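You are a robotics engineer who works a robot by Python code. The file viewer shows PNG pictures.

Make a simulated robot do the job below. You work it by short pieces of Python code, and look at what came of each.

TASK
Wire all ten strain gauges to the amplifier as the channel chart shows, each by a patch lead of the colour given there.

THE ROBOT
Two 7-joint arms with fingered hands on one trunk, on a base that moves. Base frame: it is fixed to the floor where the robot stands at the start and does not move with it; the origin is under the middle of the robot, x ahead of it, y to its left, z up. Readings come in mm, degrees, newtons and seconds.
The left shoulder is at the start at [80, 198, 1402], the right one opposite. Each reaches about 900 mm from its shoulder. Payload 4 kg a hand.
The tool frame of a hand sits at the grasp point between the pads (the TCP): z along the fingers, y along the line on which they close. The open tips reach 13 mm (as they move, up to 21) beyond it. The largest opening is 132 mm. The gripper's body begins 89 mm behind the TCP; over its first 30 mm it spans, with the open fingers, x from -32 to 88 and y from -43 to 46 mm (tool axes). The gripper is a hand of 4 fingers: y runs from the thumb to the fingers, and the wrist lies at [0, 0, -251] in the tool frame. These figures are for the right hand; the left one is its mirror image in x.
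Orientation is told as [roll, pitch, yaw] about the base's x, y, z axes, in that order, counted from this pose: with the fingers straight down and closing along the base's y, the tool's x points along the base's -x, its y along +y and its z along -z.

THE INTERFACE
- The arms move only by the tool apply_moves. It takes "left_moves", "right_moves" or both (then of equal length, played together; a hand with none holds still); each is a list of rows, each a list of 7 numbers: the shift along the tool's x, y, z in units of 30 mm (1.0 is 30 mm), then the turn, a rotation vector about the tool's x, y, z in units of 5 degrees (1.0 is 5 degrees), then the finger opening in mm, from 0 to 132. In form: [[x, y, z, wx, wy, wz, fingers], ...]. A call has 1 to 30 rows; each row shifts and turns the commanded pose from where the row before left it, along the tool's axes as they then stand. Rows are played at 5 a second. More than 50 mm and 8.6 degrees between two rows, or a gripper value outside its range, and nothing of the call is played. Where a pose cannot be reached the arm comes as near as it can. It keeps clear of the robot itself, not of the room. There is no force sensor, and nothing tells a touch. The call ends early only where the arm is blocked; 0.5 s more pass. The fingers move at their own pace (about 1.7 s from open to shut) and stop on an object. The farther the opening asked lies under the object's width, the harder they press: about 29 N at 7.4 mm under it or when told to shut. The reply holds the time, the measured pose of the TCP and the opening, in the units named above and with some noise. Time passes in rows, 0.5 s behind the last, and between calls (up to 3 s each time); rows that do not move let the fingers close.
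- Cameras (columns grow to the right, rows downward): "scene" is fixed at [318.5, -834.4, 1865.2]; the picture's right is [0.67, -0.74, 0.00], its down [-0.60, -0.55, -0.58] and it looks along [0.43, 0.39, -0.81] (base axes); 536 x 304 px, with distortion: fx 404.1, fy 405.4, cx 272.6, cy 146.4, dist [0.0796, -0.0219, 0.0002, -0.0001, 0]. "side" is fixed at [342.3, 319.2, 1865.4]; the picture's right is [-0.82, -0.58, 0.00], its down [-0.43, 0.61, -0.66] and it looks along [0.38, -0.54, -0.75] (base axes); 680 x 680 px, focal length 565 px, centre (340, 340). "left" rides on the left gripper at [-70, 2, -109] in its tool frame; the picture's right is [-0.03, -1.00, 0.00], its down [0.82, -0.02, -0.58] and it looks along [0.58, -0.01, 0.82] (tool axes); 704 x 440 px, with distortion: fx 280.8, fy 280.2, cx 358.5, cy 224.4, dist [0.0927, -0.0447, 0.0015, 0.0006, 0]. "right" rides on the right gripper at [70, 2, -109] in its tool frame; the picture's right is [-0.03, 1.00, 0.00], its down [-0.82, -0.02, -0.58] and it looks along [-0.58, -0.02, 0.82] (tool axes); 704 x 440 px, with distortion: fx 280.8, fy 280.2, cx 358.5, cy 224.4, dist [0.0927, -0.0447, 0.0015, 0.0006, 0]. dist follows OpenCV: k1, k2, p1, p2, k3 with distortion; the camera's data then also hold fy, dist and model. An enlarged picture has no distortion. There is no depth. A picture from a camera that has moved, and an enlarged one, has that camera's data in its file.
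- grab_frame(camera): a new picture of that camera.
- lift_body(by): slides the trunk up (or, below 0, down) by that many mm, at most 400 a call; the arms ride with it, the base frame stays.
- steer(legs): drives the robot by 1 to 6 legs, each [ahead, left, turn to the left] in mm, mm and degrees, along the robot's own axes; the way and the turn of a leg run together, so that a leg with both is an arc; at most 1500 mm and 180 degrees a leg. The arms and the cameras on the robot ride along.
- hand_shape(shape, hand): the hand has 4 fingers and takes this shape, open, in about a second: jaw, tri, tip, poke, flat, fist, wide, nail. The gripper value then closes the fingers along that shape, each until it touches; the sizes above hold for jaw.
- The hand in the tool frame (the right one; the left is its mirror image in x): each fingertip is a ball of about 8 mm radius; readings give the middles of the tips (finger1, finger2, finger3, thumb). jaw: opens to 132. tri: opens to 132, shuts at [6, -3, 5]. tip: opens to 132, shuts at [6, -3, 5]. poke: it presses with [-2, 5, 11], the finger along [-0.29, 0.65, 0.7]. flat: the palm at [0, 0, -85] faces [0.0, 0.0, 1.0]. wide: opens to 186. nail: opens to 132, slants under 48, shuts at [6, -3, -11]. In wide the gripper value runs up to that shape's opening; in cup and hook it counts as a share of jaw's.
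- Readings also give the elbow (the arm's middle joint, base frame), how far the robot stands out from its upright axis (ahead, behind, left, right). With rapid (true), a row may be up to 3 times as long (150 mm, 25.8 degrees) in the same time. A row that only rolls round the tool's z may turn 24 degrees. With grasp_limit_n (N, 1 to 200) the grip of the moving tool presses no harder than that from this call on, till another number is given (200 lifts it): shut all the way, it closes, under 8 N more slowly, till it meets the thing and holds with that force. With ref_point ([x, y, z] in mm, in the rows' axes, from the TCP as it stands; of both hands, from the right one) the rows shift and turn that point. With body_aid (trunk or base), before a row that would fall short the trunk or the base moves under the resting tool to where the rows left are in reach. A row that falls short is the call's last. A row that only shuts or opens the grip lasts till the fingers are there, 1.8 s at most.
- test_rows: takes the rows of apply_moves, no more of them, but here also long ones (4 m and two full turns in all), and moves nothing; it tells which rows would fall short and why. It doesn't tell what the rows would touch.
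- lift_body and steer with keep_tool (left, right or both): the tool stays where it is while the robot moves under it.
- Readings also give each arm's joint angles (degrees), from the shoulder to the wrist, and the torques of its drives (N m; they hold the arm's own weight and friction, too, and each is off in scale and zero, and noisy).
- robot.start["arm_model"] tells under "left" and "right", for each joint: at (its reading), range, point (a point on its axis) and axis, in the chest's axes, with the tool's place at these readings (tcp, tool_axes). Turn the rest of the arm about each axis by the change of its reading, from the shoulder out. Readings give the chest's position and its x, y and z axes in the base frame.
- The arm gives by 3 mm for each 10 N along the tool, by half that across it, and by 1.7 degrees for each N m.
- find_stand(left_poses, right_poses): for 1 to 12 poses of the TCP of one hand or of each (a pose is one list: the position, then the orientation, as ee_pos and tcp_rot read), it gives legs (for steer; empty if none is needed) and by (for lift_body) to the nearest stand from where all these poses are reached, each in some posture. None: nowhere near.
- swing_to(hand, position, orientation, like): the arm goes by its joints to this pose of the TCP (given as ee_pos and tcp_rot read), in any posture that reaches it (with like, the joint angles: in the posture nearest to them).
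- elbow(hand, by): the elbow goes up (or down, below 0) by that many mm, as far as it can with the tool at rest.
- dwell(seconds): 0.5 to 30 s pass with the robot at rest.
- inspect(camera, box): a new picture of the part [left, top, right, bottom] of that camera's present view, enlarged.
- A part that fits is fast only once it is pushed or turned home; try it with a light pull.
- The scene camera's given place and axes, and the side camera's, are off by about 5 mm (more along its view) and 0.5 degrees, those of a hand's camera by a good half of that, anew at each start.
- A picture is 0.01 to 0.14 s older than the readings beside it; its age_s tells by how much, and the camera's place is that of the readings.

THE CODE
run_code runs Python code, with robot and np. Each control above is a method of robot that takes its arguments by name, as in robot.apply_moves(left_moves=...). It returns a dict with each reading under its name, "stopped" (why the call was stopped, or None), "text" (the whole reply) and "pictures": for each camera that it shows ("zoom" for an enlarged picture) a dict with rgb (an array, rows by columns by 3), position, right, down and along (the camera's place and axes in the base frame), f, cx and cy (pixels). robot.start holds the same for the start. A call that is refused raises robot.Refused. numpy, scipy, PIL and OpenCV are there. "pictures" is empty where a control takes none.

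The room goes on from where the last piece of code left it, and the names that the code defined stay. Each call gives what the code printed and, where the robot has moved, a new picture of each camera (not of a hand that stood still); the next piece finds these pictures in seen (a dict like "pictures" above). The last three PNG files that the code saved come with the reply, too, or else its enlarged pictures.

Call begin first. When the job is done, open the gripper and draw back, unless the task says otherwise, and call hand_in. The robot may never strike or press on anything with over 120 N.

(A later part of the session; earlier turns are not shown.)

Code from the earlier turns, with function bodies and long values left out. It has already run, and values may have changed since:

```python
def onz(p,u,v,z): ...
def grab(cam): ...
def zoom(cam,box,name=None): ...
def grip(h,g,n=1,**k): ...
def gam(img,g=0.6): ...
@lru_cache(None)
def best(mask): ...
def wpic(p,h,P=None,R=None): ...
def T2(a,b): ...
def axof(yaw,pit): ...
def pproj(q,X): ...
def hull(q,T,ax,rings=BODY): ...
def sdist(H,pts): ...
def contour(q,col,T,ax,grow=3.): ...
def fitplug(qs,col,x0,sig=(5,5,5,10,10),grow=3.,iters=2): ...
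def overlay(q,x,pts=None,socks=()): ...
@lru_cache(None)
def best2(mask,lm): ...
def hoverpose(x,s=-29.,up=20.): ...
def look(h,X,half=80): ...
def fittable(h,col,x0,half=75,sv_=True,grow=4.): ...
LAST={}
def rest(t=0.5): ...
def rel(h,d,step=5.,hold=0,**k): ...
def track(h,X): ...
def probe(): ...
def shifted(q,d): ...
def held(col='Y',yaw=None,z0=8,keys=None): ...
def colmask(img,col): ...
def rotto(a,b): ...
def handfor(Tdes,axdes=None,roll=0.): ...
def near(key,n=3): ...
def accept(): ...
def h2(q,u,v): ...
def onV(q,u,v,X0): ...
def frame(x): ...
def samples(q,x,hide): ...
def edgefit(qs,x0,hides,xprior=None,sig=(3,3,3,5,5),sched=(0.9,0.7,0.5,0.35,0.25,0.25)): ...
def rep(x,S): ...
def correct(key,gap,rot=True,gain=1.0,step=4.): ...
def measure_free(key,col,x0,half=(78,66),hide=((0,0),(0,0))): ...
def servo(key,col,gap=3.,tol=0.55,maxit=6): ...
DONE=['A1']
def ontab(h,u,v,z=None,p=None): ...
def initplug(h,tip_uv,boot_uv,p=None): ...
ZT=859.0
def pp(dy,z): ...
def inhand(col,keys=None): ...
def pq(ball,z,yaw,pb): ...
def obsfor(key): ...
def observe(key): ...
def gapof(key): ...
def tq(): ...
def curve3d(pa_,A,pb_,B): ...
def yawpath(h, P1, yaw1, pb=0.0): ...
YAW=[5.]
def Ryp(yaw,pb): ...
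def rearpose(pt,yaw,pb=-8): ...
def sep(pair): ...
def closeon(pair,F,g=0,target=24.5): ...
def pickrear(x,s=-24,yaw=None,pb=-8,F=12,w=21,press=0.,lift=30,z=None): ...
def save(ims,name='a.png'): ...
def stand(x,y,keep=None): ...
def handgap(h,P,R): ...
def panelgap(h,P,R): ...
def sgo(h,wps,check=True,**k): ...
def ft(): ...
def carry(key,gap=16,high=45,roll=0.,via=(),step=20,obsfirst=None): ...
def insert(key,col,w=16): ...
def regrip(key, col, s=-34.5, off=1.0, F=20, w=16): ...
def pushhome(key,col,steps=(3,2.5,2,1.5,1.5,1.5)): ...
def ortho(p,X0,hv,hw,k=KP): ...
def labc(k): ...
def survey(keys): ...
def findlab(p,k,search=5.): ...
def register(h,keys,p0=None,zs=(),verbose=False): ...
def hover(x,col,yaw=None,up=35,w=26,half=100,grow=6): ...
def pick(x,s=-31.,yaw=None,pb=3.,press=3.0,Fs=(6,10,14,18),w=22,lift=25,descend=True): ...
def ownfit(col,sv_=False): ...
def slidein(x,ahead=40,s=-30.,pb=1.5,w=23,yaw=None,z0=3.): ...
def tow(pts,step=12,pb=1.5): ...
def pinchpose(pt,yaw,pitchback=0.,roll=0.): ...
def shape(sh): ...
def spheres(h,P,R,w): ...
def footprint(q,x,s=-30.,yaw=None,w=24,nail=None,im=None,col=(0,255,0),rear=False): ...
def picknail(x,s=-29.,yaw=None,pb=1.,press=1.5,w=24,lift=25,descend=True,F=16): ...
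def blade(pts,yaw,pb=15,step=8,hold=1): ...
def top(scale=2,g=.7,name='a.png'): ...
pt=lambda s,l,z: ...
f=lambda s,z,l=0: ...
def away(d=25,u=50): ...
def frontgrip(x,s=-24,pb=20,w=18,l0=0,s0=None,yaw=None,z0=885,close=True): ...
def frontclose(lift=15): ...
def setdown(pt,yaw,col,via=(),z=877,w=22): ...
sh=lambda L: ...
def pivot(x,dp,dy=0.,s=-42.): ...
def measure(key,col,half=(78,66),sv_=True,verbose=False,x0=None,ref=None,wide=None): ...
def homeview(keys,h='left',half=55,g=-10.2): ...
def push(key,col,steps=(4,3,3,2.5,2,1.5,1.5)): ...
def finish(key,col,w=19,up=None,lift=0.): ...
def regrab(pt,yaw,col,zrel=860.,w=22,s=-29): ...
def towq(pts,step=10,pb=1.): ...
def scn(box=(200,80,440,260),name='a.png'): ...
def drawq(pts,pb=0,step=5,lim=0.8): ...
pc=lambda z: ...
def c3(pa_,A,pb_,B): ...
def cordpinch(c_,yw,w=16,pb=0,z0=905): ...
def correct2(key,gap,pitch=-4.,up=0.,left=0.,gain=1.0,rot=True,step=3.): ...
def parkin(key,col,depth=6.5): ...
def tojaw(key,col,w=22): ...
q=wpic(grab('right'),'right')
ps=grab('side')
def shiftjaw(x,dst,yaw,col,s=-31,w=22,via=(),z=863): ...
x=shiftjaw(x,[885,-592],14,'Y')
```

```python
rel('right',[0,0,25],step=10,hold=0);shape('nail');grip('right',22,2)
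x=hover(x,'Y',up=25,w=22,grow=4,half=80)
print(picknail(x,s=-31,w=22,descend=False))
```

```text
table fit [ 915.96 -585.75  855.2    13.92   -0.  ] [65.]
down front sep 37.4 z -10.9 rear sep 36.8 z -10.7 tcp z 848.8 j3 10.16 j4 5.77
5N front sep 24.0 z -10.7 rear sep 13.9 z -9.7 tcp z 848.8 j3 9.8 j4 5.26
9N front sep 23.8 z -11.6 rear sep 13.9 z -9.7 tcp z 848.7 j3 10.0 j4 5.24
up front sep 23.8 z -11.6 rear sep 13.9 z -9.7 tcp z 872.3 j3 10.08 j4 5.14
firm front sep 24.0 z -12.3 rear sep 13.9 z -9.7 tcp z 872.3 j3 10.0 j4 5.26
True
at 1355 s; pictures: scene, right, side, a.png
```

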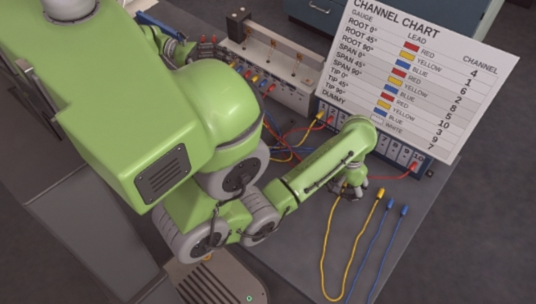

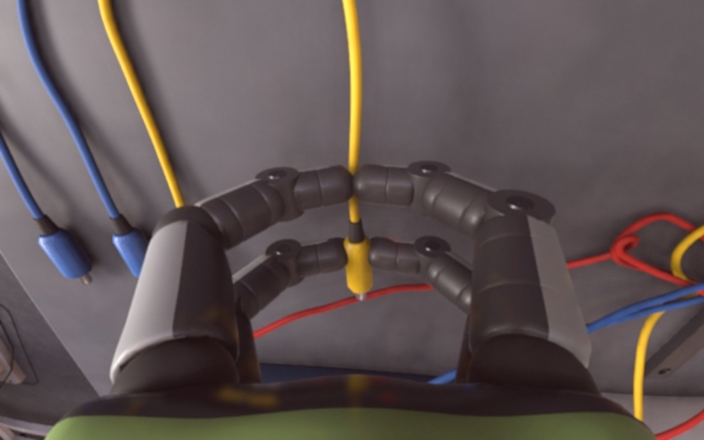

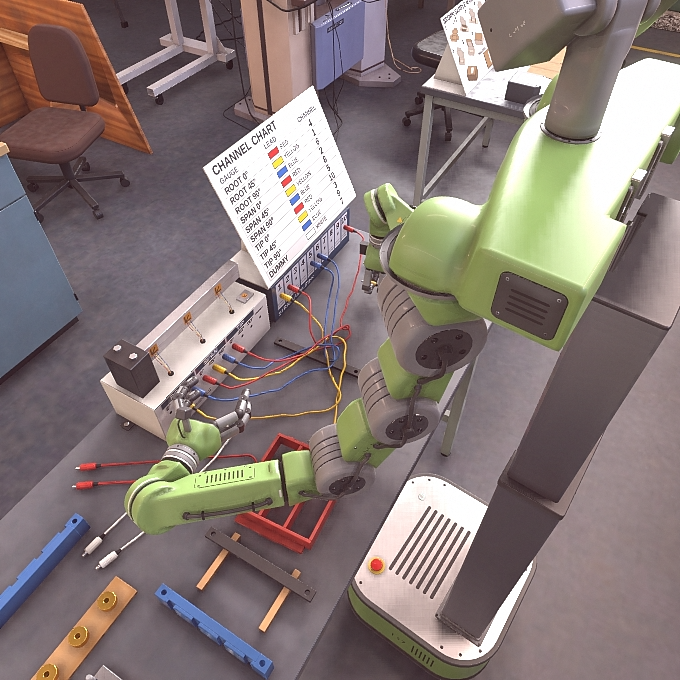

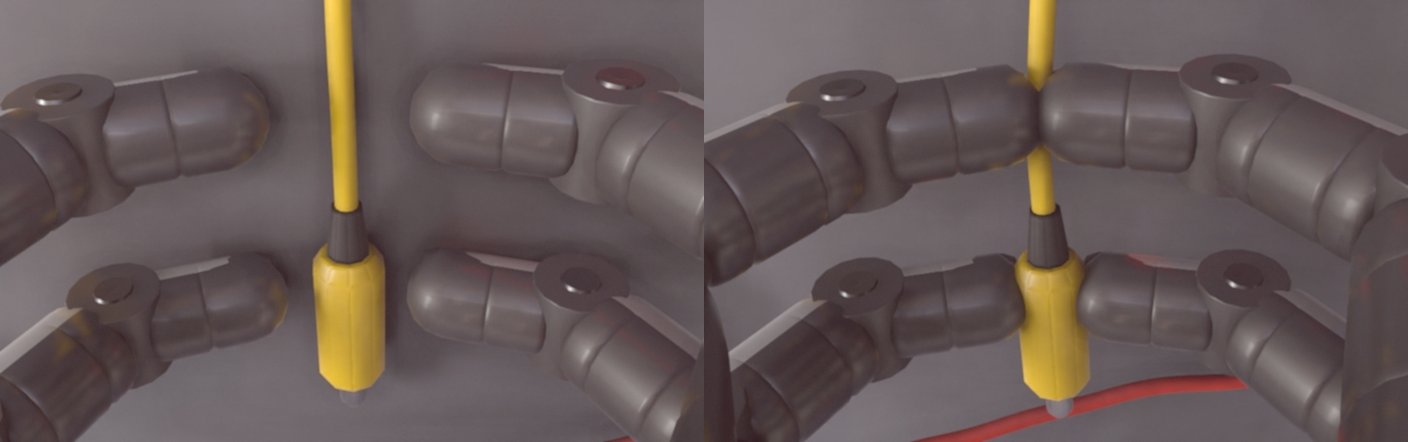

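```python
towq([(872,-596,900,12),(875,-590,975,8)],pb=0)
stand(447,-270,keep='both')
carry('A3',roll=22,high=40,obsfirst=False); measure('A3','Y')
```

```text
(872, -596, 900, 12) sep 24.0/13.9 [-0.21, 7.73, 10.26, 5.54, -0.07, 0.14, -0.07]
(875, -590, 975, 8) sep 24.0/13.9 [0.73, 9.06, 11.08, 4.7, -0.13, 0.15, -0.08]
base [443.1, -271.9, 0.2]
left [923.6, -326.2, 973.4] [-0.7, -81.9, -69.3] w 91.1 q [-3.4, -9.5, 7.9, 95.4, 102.4, -79.8, 30.2] el [527.2, -71.1, 1024.9]
base [443.1, -271.9, 0.2] chest [448.9, -271.1, 1359.3] t 1366.9
front sep 23.3 z -11.9 rear sep 13.9 z -9.7 tcp z 912.4 j3 11.01 j4 5.62
A3 gap 14.90 left -0.25 up 3.24 yaw -0.15 pitch 2.84 [[53, 14, 20], [26, 16, 28]] tip/tool [-49.6   0.6 -10. ] socks A3 6 / a2A3a3A4 7
at 1369 s; pictures: scene, right, left, side, a.png
```

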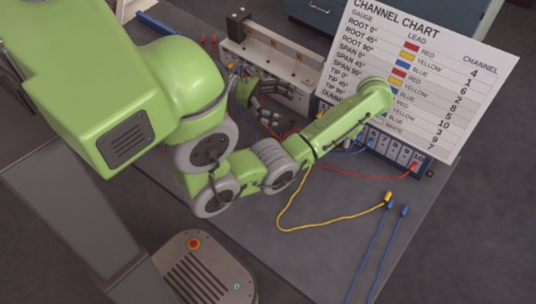

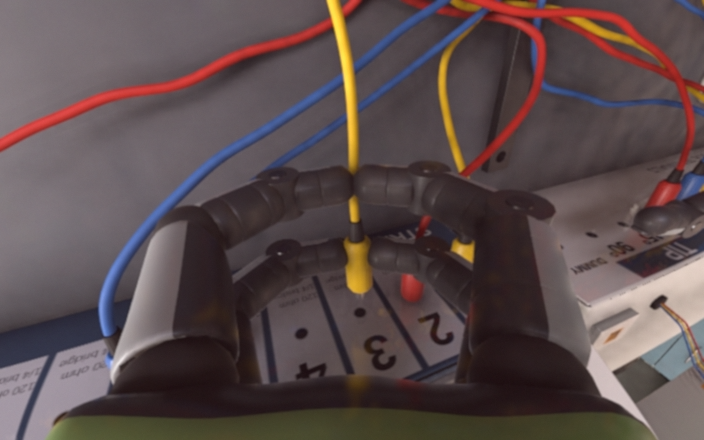

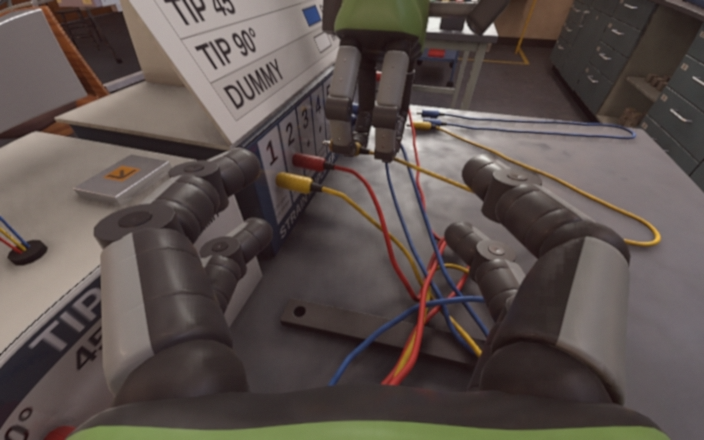

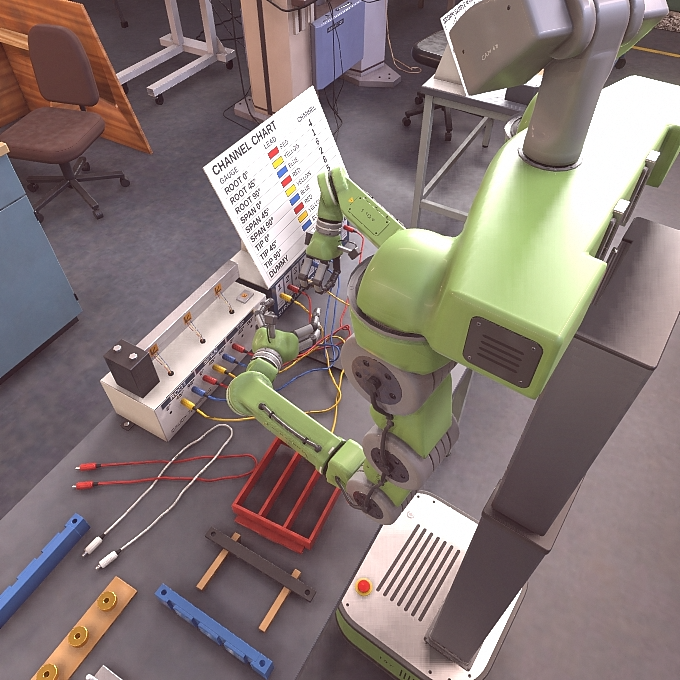

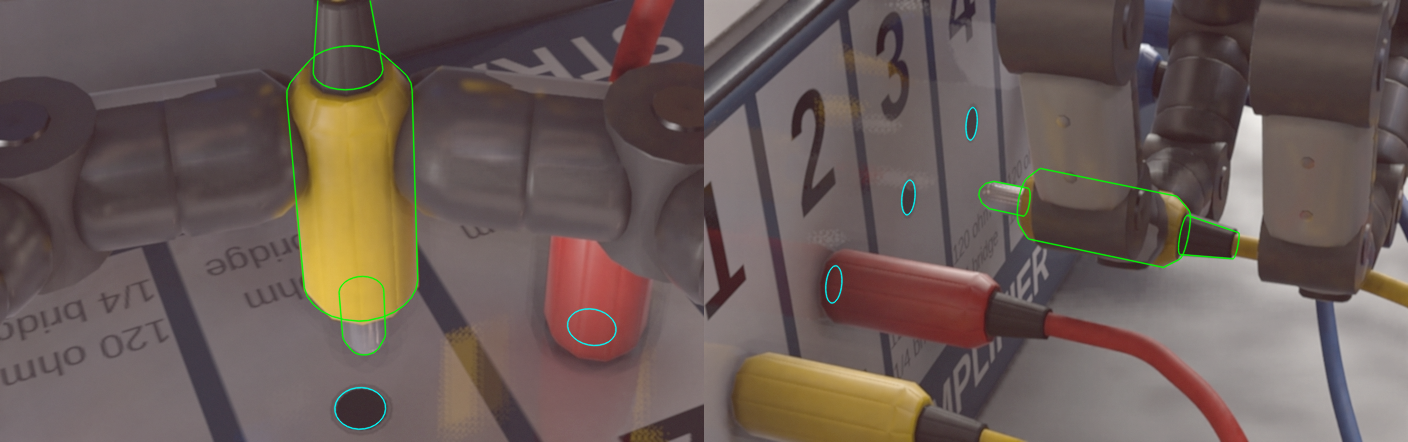

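```python
print(insert('A3','Y',w=22)); print(DONE)
```

```text
A3 gap 7.18 left -0.36 up 0.86 yaw 0.05 pitch 0.38 [[57, 14, 19], [22, 21, 31]] tip/tool [-49.4   0.6 -10.1] socks A3 8 / a2A3a3 5
A3 gap 3.34 left 0.04 up 0.62 yaw 0.09 pitch 0.42 [[57, 13, 23], [22, 17, 31]] tip/tool [-49.6   0.7 -10. ] socks  7 / a2A3a3 5
A3 gap 3.33 left -0.07 up -0.44 yaw -0.24 pitch 0.46 [[56, 14, 25], [28, 18, 31]] tip/tool [-49.4   0.6 -10.1] socks  7 / a2A3a3 5
A3 gap -3.82 left 0.43 up -0.26 yaw -0.28 pitch 0.68 [[60, 0, 29], [20, 5, 33]] tip/tool [-50.2   0.6  -9.9] socks  7 / a1a2 3
    cmd 4.0 j2 20.0 j6 0.13 j1 0.8 sep 23.9
A3 gap -4.59 left -0.01 up 0.91 yaw -0.66 pitch 3.27 [[67, 0, 29], [17, 0, 31]] tip/tool [-49.    0.9 -11.6] socks  6 / a1a2 3
    cmd 7.0 j2 23.1 j6 -0.42 j1 0.7 sep 23.9
A3 gap -5.92 left -0.15 up 0.75 yaw -0.44 pitch 3.52 [[67, 0, 34], [21, 0, 31]] tip/tool [-48.7   0.8 -11.8] socks  6 / a1a2 3
    cmd 10.0 j2 25.0 j6 -1.03 j1 -0.6 sep 23.9
A3 gap -9.28 left -0.16 up 1.09 yaw -0.30 pitch 3.68 [[69, 0, 24], [15, 0, 31]] tip/tool [-48.8   1.  -11.9] socks  6 / a1 2
    cmd 12.5 j2 22.8 j6 -0.86 j1 -0.2 sep 23.9
A3 gap -9.50 left -0.14 up 1.46 yaw -0.46 pitch 4.30 [[64, 0, 31], [13, 0, 30]] tip/tool [-48.4   1.1 -12.2] socks  6 / a1a2 3
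    cmd 14.5 j2 25.2 j6 -1.13 j1 -0.5 sep 23.9
A3 gap -10.46 left 0.31 up 0.16 yaw 0.46 pitch 1.74 [[63, 0, 28], [19, 0, 33]] tip/tool [-50.3   1.1 -10.3] socks  6 / a1 2
   pull j6 0.36
   seat j6 -1.7
A3 gap -10.08 left 0.09 up 0.55 yaw -0.35 pitch 1.28 | gap -9.94 left 0.23 up 0.90 yaw -0.17 pitch 1.99 [[113, 0, 27], [94, 0, 32]]
True
['A1', 'G2', 'A2', 'A5', 'G4', 'G5', 'G6', 'G7', 'A10', 'A6', 'G3', 'A3']
at 1382 s; pictures: scene, right, side, a.png
```

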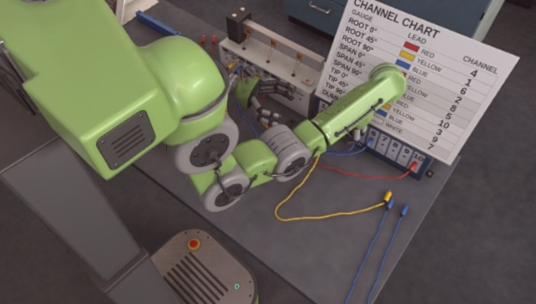

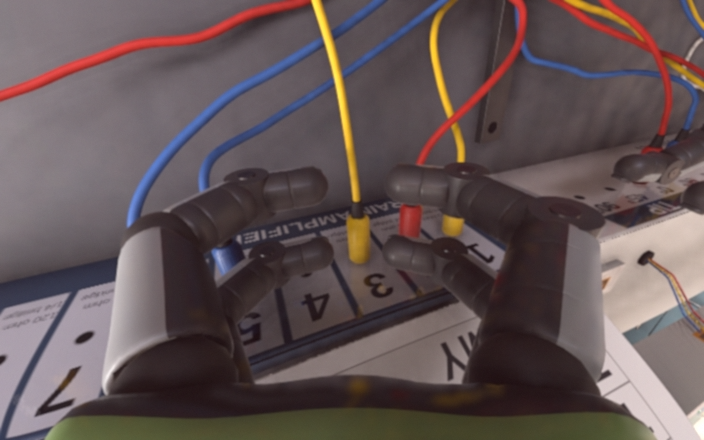

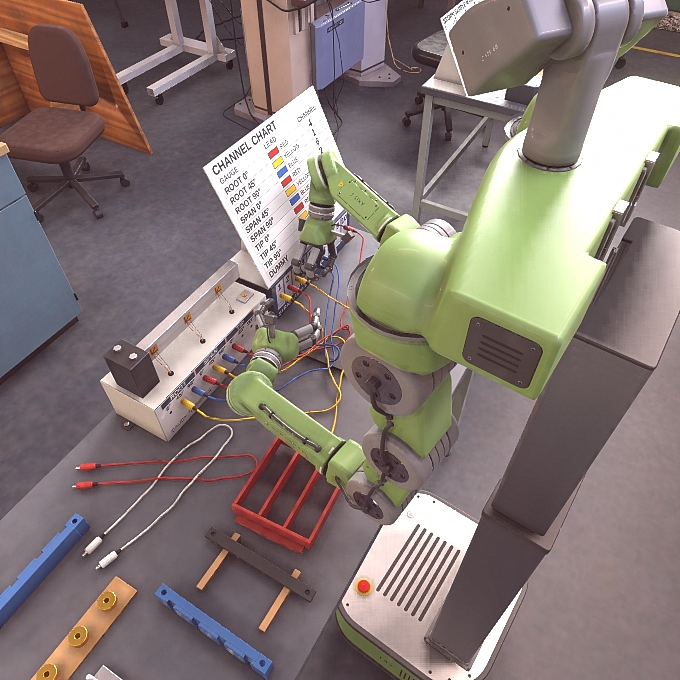

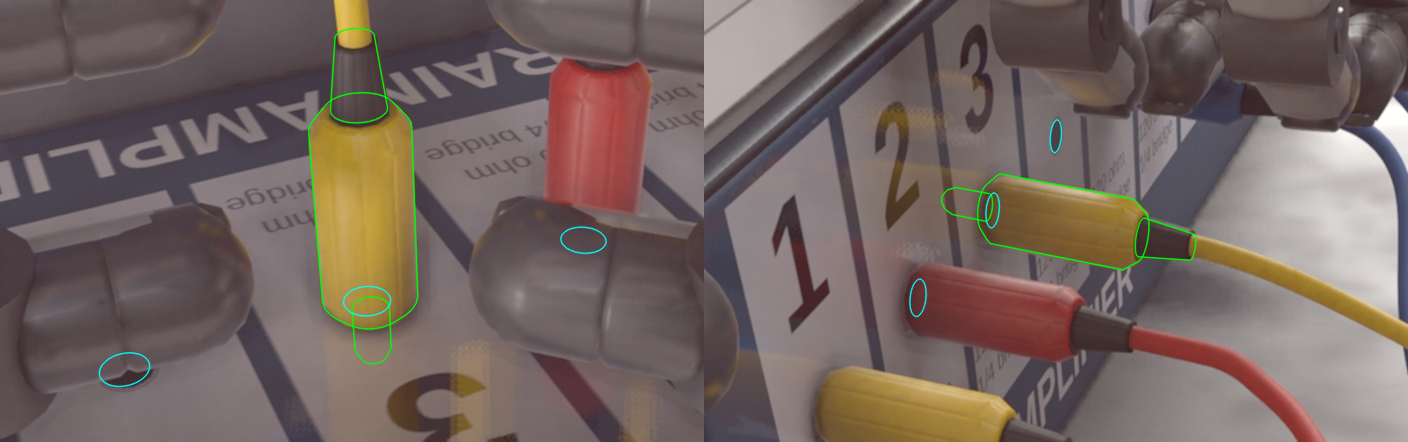

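```python
away(30,45)
sgo('right',[pinchpose([915,-560,1000],5,0)],step=20,astep=6,hold=0)
observe('G8')
stand(447,-350,keep='both')
sgo('right',[pinchpose([915,-680,965],5,0)],step=20,hold=3)
q=top()
```

```text
left [904.6, -106.1, 971.9] [-0.7, -81.9, -69.4] w 91.1 q [34.6, -1.9, 8.4, 86.2, 131.1, -132.4, 49.3] el [565.8, -44.7, 1028.9]
base [443.1, -271.9, 0.3] chest [447.7, -272.1, 1359.7] t 1387.8
base [445.5, -347.0, 0.0]
at 1392 s; pictures: scene, right, left, side, a.png
```

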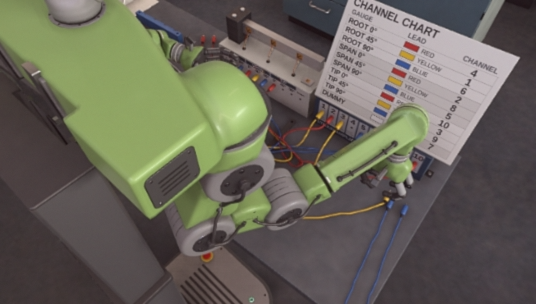

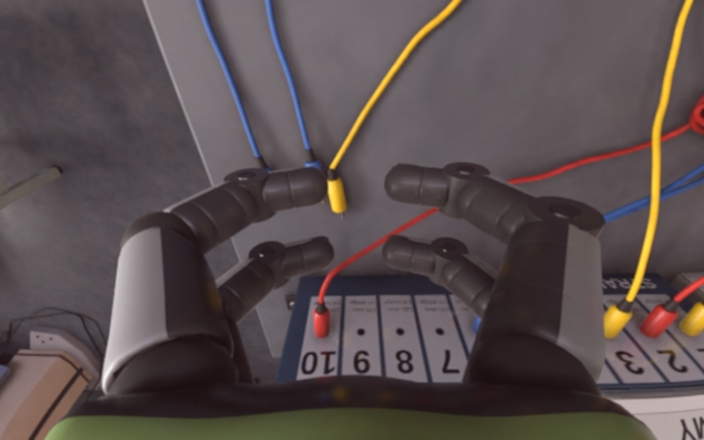

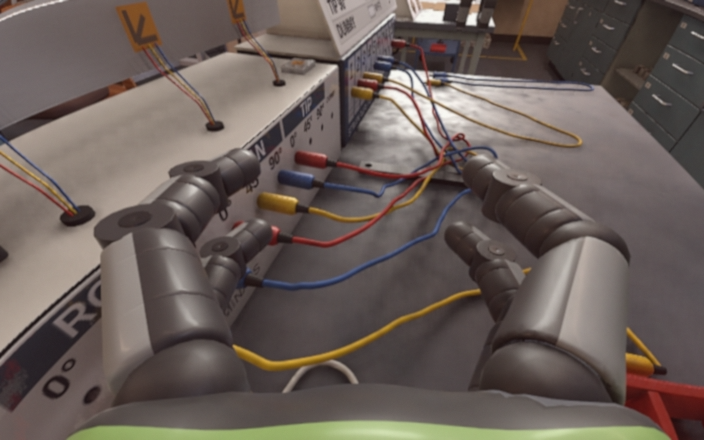

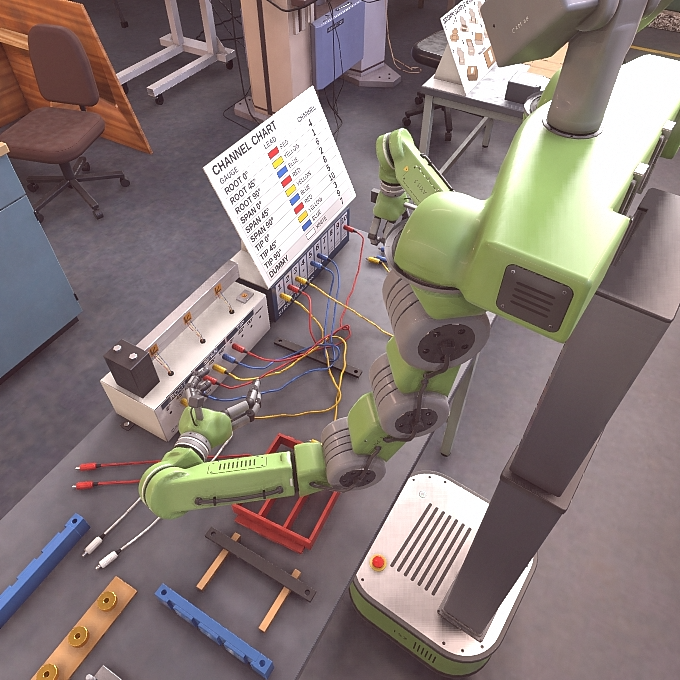

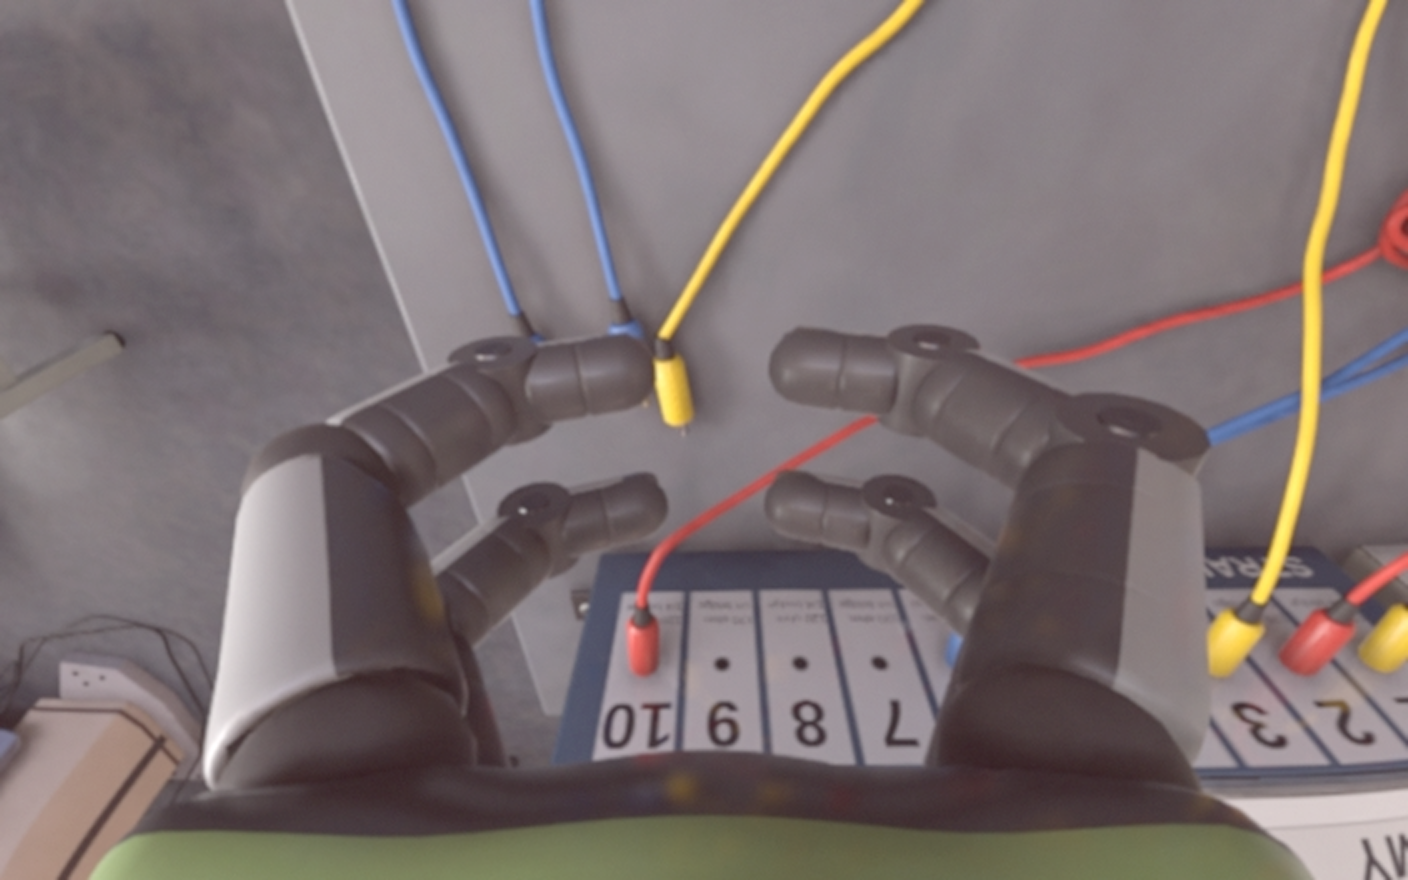

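```python
for uv in [(333,168),(346,146),(360,122),(385,80),(415,42),(459,0)]: print(uv,onz(q,*uv,852).round(1))
for uv in [(309,148),(298,95),(280,50),(268,0)]: print('blue',uv,onz(q,*uv,851).round(1))
print(initplug('right',(342.5,218),(333,169),q))
```

```text
(333, 168) [ 923.4 -700.2  852. ]
(346, 146) [ 904.5 -690.3  852. ]
(360, 122) [ 886.  -680.6  852. ]
(385, 80) [ 858.  -665.5  852. ]
(415, 42) [ 836.2 -649.4  852. ]
(459, 0) [ 815.1 -627.7  852. ]
blue (309, 148) [ 908.4 -719.1  851. ]
blue (298, 95) [ 871.1 -724.9  851. ]
blue (280, 50) [ 845.8 -734.4  851. ]
blue (268, 0) [ 821.7 -738.6  851. ]
[ 970.94 -690.84  855.2    10.75    0.  ]
at 1392 s; pictures: none, as the robot has not moved
```

```python
stand(395,-347,keep='both')
a=cordpinch(np.array([892,-683.7,852]),-27.5,w=16)
b=gam(zoom('right',[150,50,570,320])['rgb'],.7);save([a,b])
```

```text
base [403.1, -348.5, 0.0]
front sep 15.2 z -9.8 rear sep 13.5 z -10.7 tcp z 847.7 j3 8.97 j4 4.06
at 1401 s; pictures: scene, right, side, a.png
```

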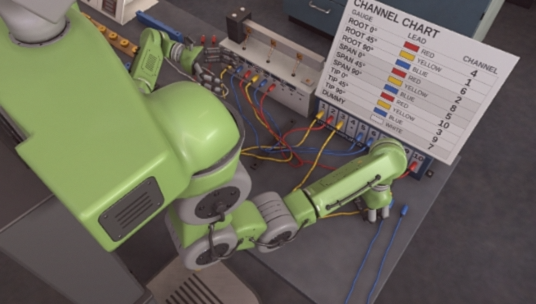

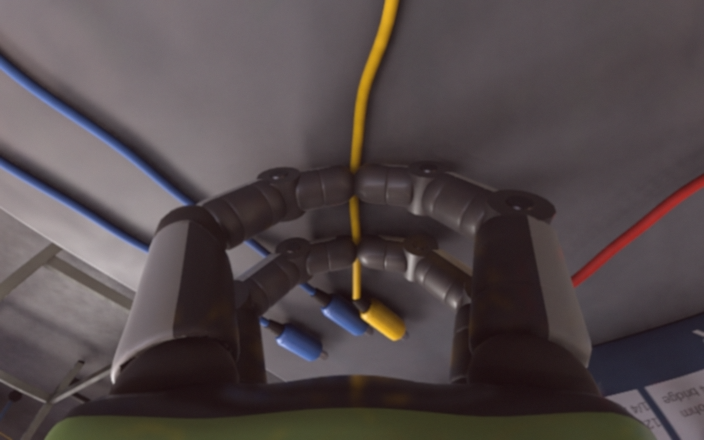

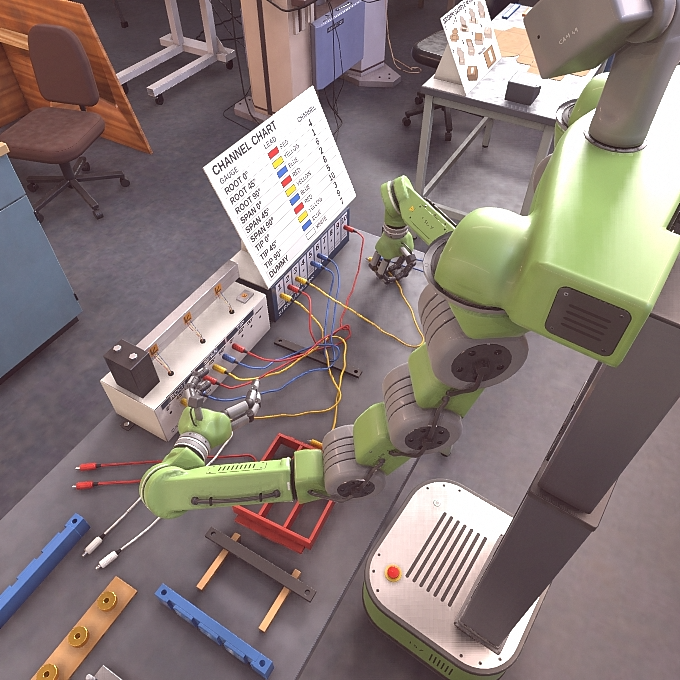

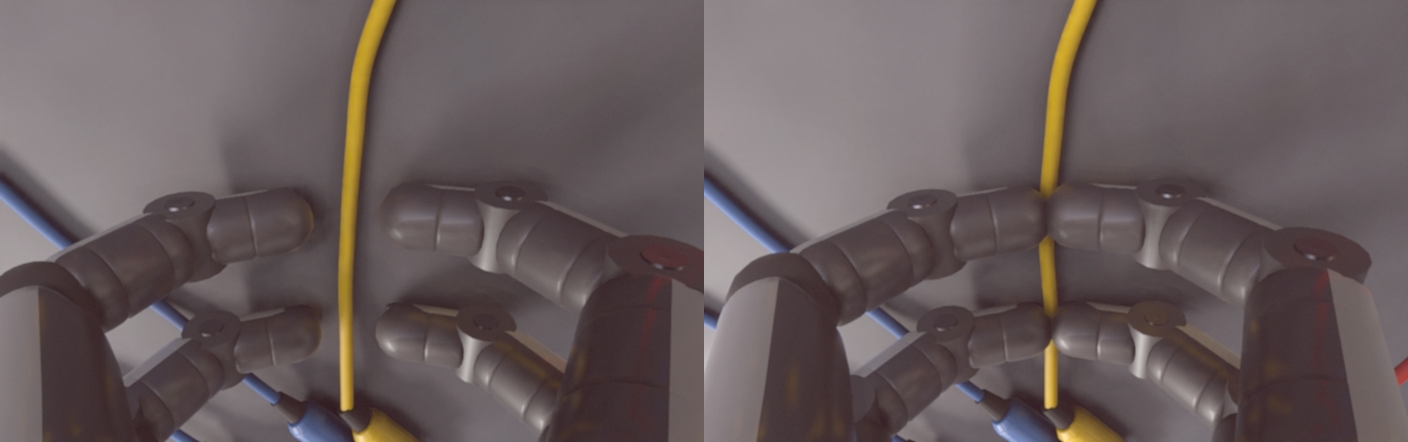

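```python
drawq([(892,-683.7,866,-27.5),(885,-660,866,-25),(880,-618,866,-15),(815,-606,863,-12)],lim=1.0)
sgo('right',[pinchpose([815,-606,859],-12,0)],step=3,hold=0);grip('right',26,2,grasp_limit_n=200);rest(.4)
sgo('right',[pinchpose([822,-607,885],-12,0),pinchpose([862,-615,915],-12,0)],step=8,hold=3);q=top()
```

```text
(892, -683.7, 866, -27.5) sep 14.3/13.5 [0.33, 14.61, 10.14, 4.97, -0.01, 0.19, 0.03]
(885, -660, 866, -25) sep 14.3/13.5 [-0.17, 14.0, 10.55, 5.13, -0.09, 0.13, -0.05]
(880, -618, 866, -15) sep 14.3/13.5 [0.13, 12.23, 10.25, 5.13, -0.03, 0.18, -0.05]
(815, -606, 863, -12) sep 14.3/13.5 [-0.39, 7.25, 9.63, 5.55, 0.03, 0.13, 0.02]
Traceback (most recent call last):
  File "code222", line 2, in <module>
    sgo('right',[pinchpose([815,-606,859],-12,0)],step=3,hold=0);grip('right',26,2,grasp_limit_n=200);rest(.4)
                                                                                                      ~~~~^^^^
  File "code31", line 16, in rest
    def rest(t=0.5): return upd(robot.dwell(seconds=t))
                                ~~~~~~~~~~~^^^^^^^^^^^
Refused: 0.4 is not a number from 0.5 to 30
at 1413 s; pictures: scene, right, side
```

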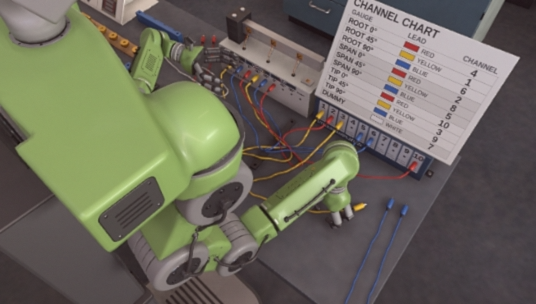

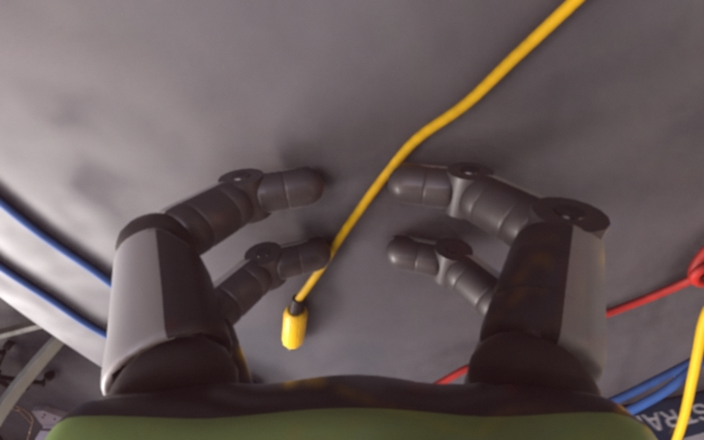

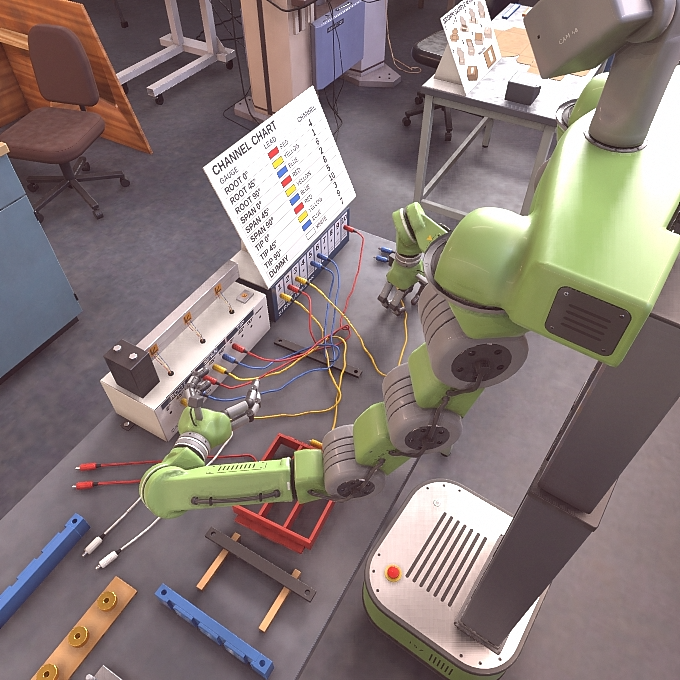

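```python
sgo('right',[pinchpose([815,-606,885],-12,0),pinchpose([850,-640,915],-25,0)],step=8,hold=3);YAW[0]=-25;q=top()
```

```text
at 1416 s; pictures: scene, right, side, a.png
```

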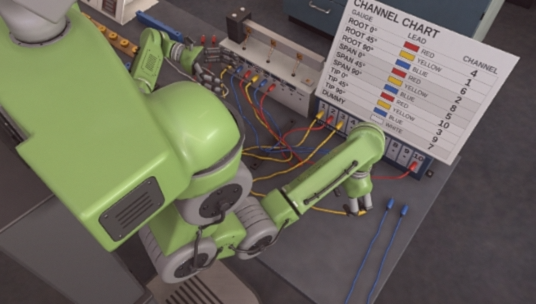

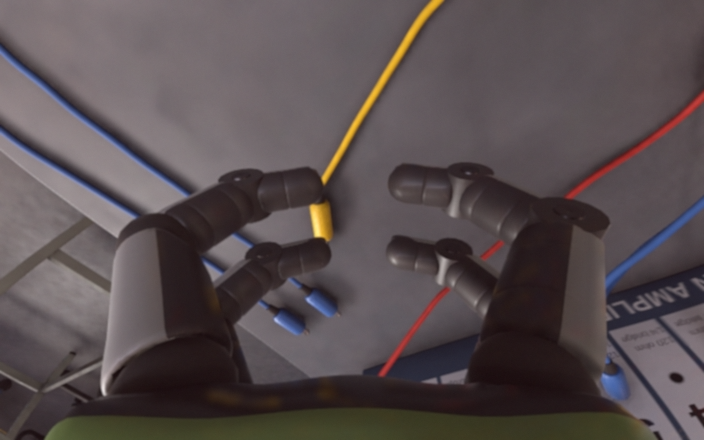

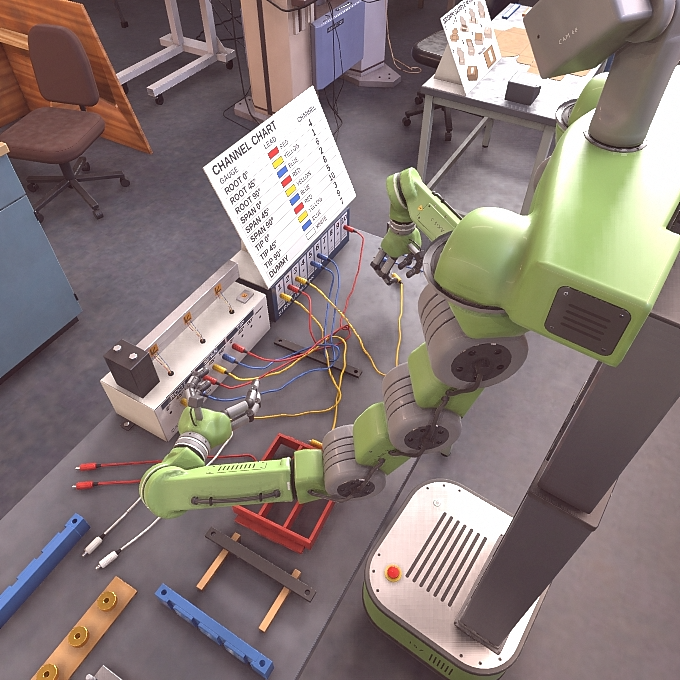

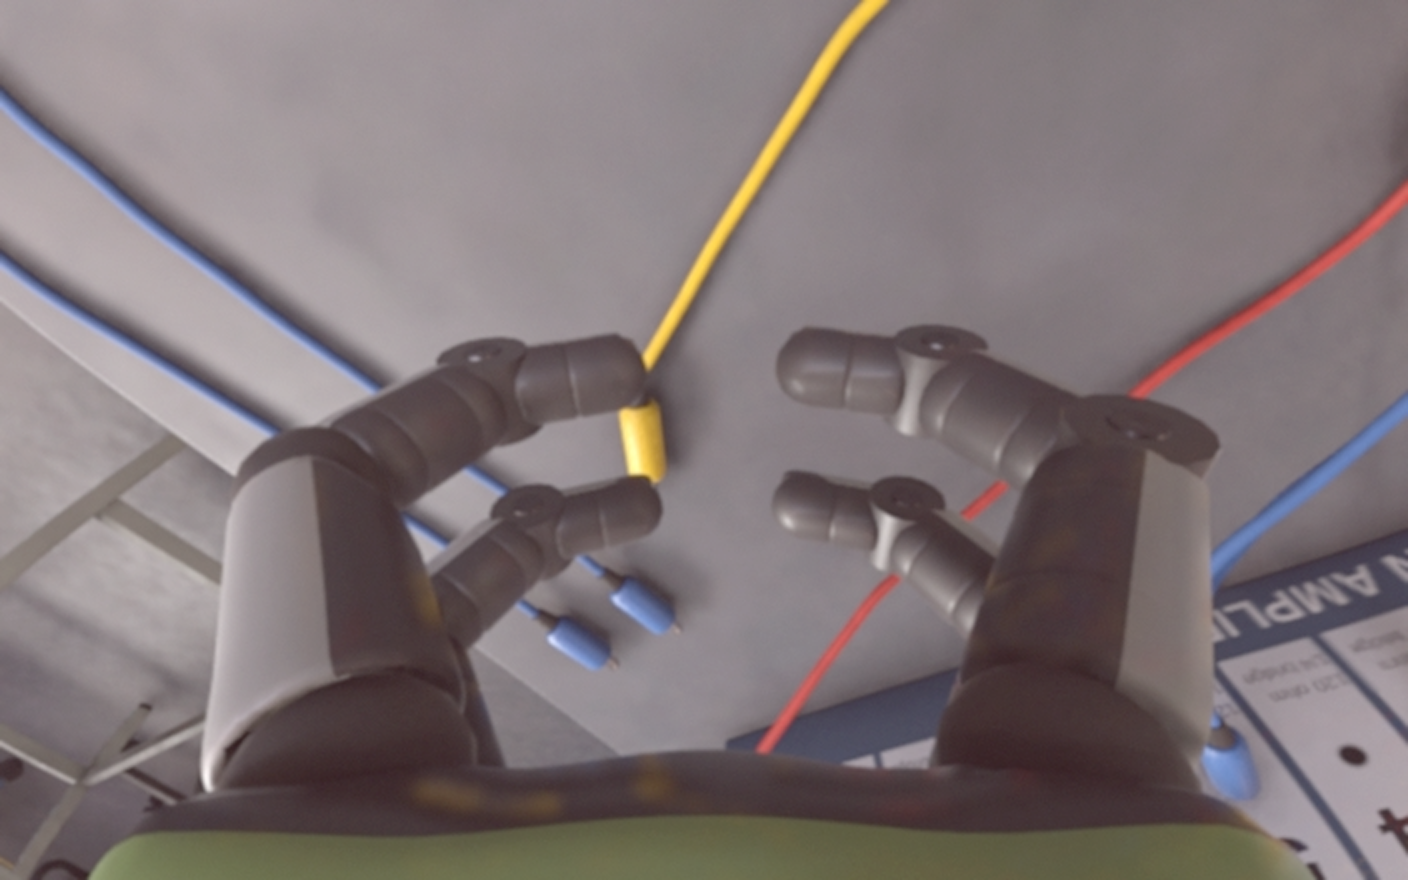

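```python
x0=initplug('right',(325,247),(320,188),q);print(x0)
x=hover(x0,'Y',up=30,w=24,grow=7,half=85)
q=wpic(grab('right'),'right');save([LAST['tab'],footprint(q,x,-31,w=24)])
```

```text
[ 880.03 -679.75  855.2   -26.71    0.  ]
table fit [ 881.97 -680.07  855.2   -23.91   -0.  ] [62.]
at 1417 s; pictures: scene, right, side, a.png
```

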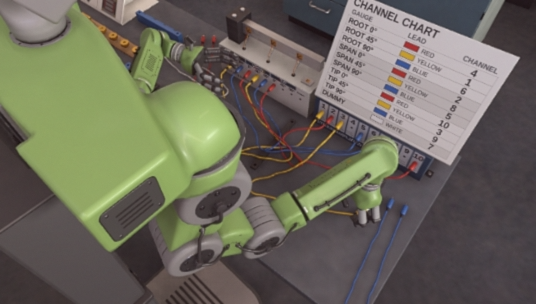

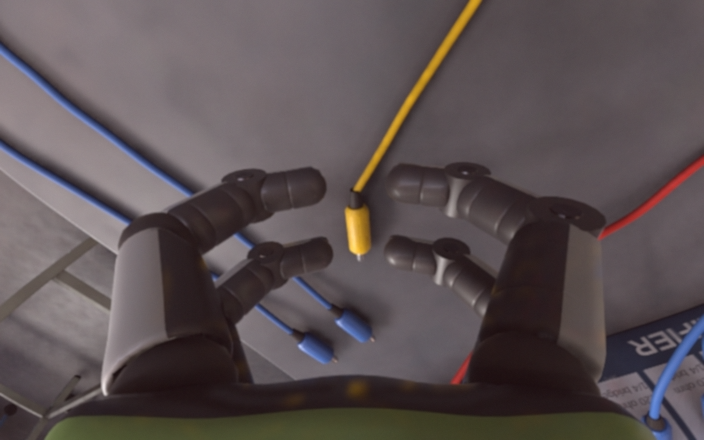

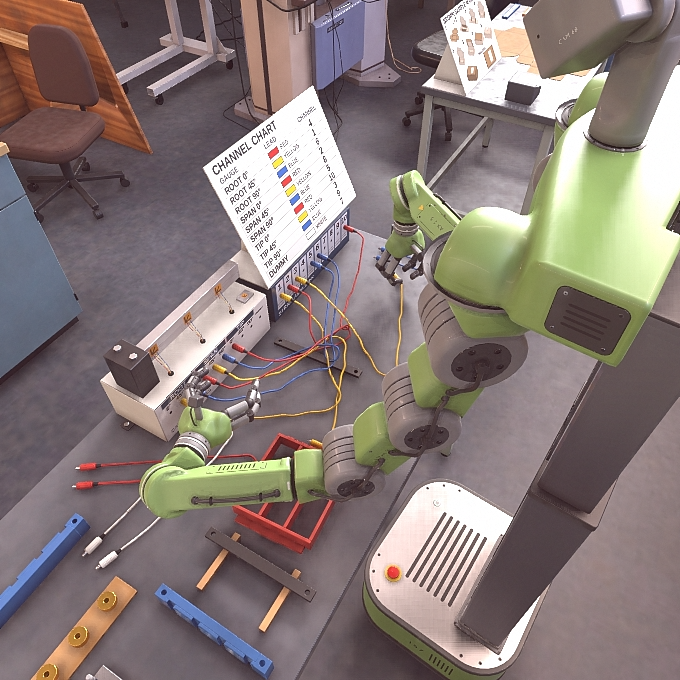

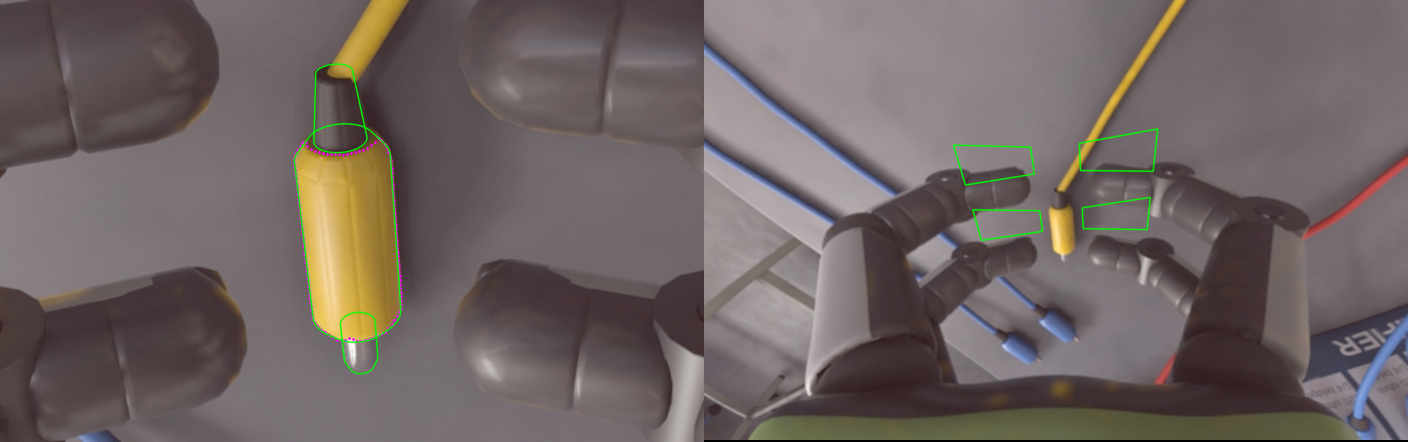

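```python
grip('right',31,2)
print(picknail(x,s=-31,yaw=x[3]-4,w=31,descend=True))
```

```text
down front sep 47.2 z -11.1 rear sep 46.9 z -10.9 tcp z 847.6 j3 10.11 j4 5.2
5N front sep 24.7 z -10.6 rear sep 16.3 z -9.5 tcp z 847.5 j3 9.9 j4 4.9
9N front sep 25.4 z -11.6 rear sep 13.8 z -10.0 tcp z 847.4 j3 10.05 j4 5.23
up front sep 25.4 z -11.6 rear sep 13.8 z -10.0 tcp z 873.2 j3 10.1 j4 5.11
firm front sep 23.8 z -12.4 rear sep 13.4 z -10.2 tcp z 873.6 j3 10.35 j4 5.61
True
at 1429 s; pictures: scene, right, side, a.png
```

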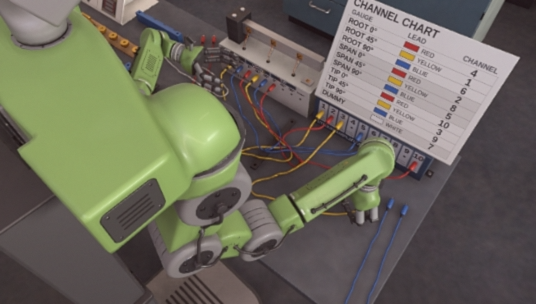

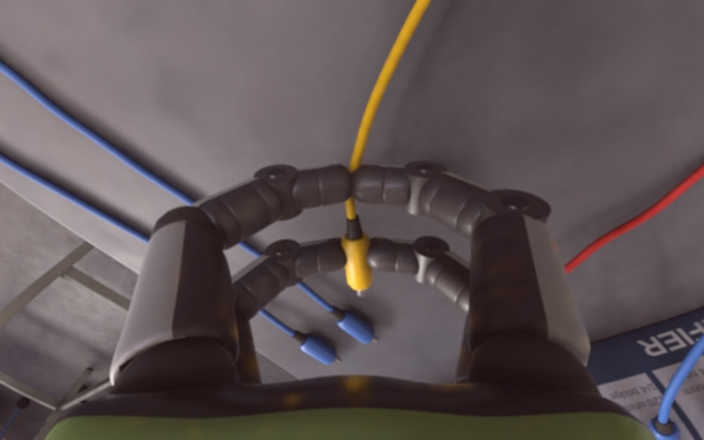

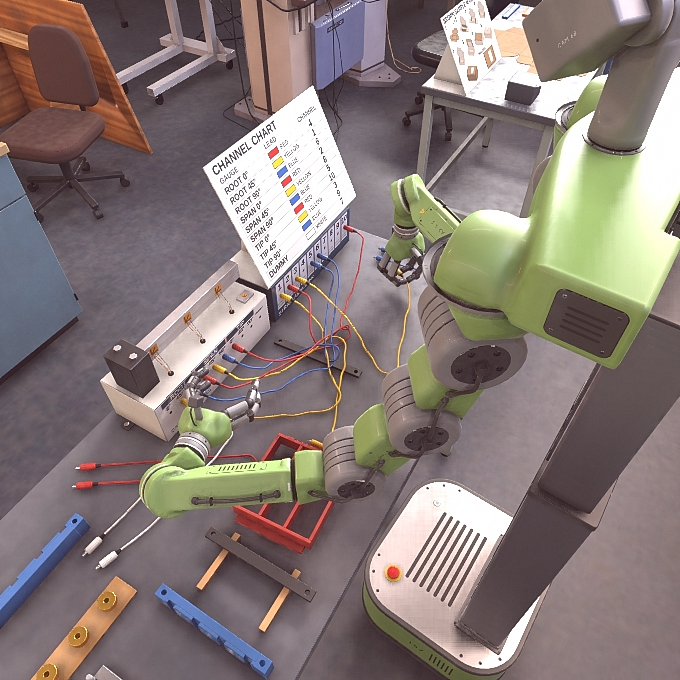

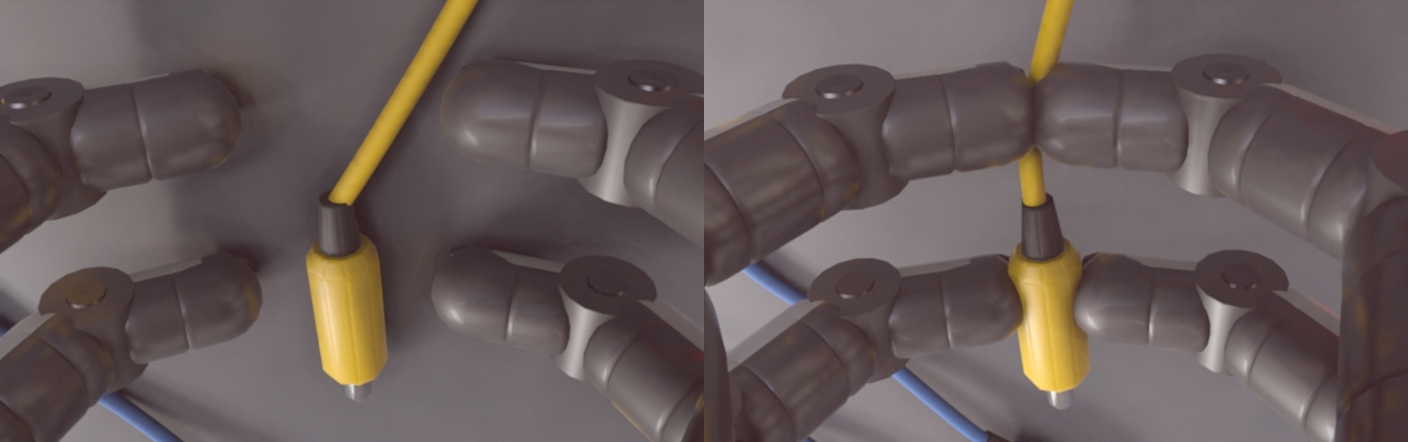

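```python
towq([(852,-660,930,-25),(870,-560,1010,-15),(880,-480,1015,-5)],pb=0,step=14)
stand(435,-230,keep='both')
towq([(885,-380,1015,0),(895,-290,1005,5)],pb=0,step=14)
carry('G8',roll=22,high=40,obsfirst=False); measure('G8','Y')
```

```text
(852, -660, 930, -25) sep 23.8/13.4 [-0.25, 11.09, 10.34, 4.98, -0.05, -0.06, -0.12]
(870, -560, 1010, -15) sep 23.8/13.4 [0.67, 11.56, 11.71, 4.86, -0.05, 0.07, -0.04]
(880, -480, 1015, -5) sep 23.8/13.4 [0.89, 11.76, 11.17, 4.68, 0.06, 0.15, -0.16]
base [432.4, -233.1, 0.1]
(885, -380, 1015, 0) sep 23.8/13.4 [0.64, 9.38, 11.09, 5.32, 0.16, 0.07, -0.03]
(895, -290, 1005, 5) sep 23.8/13.4 [0.68, 11.5, 11.82, 5.08, -0.05, 0.17, -0.13]
left [904.2, -106.0, 973.8] [-0.7, -82.1, -69.3] w 91.1 q [27.9, -3.7, 8.3, 89.5, 124.4, -121.8, 44.9] el [548.2, -13.3, 1023.1]
base [432.3, -233.1, 0.1] chest [434.4, -231.4, 1356.2] t 1448.8
front sep 23.8 z -12.4 rear sep 13.4 z -10.2 tcp z 909.8 j3 11.2 j4 5.27
G8 gap 18.43 left -1.73 up -0.65 yaw 2.04 pitch 1.30 [[46, 15, 13], [19, 18, 31]] tip/tool [-47.8   1.   -7.6] socks G8 6 / g7g8G9g9 5
at 1450 s; pictures: scene, right, side, a.png
```

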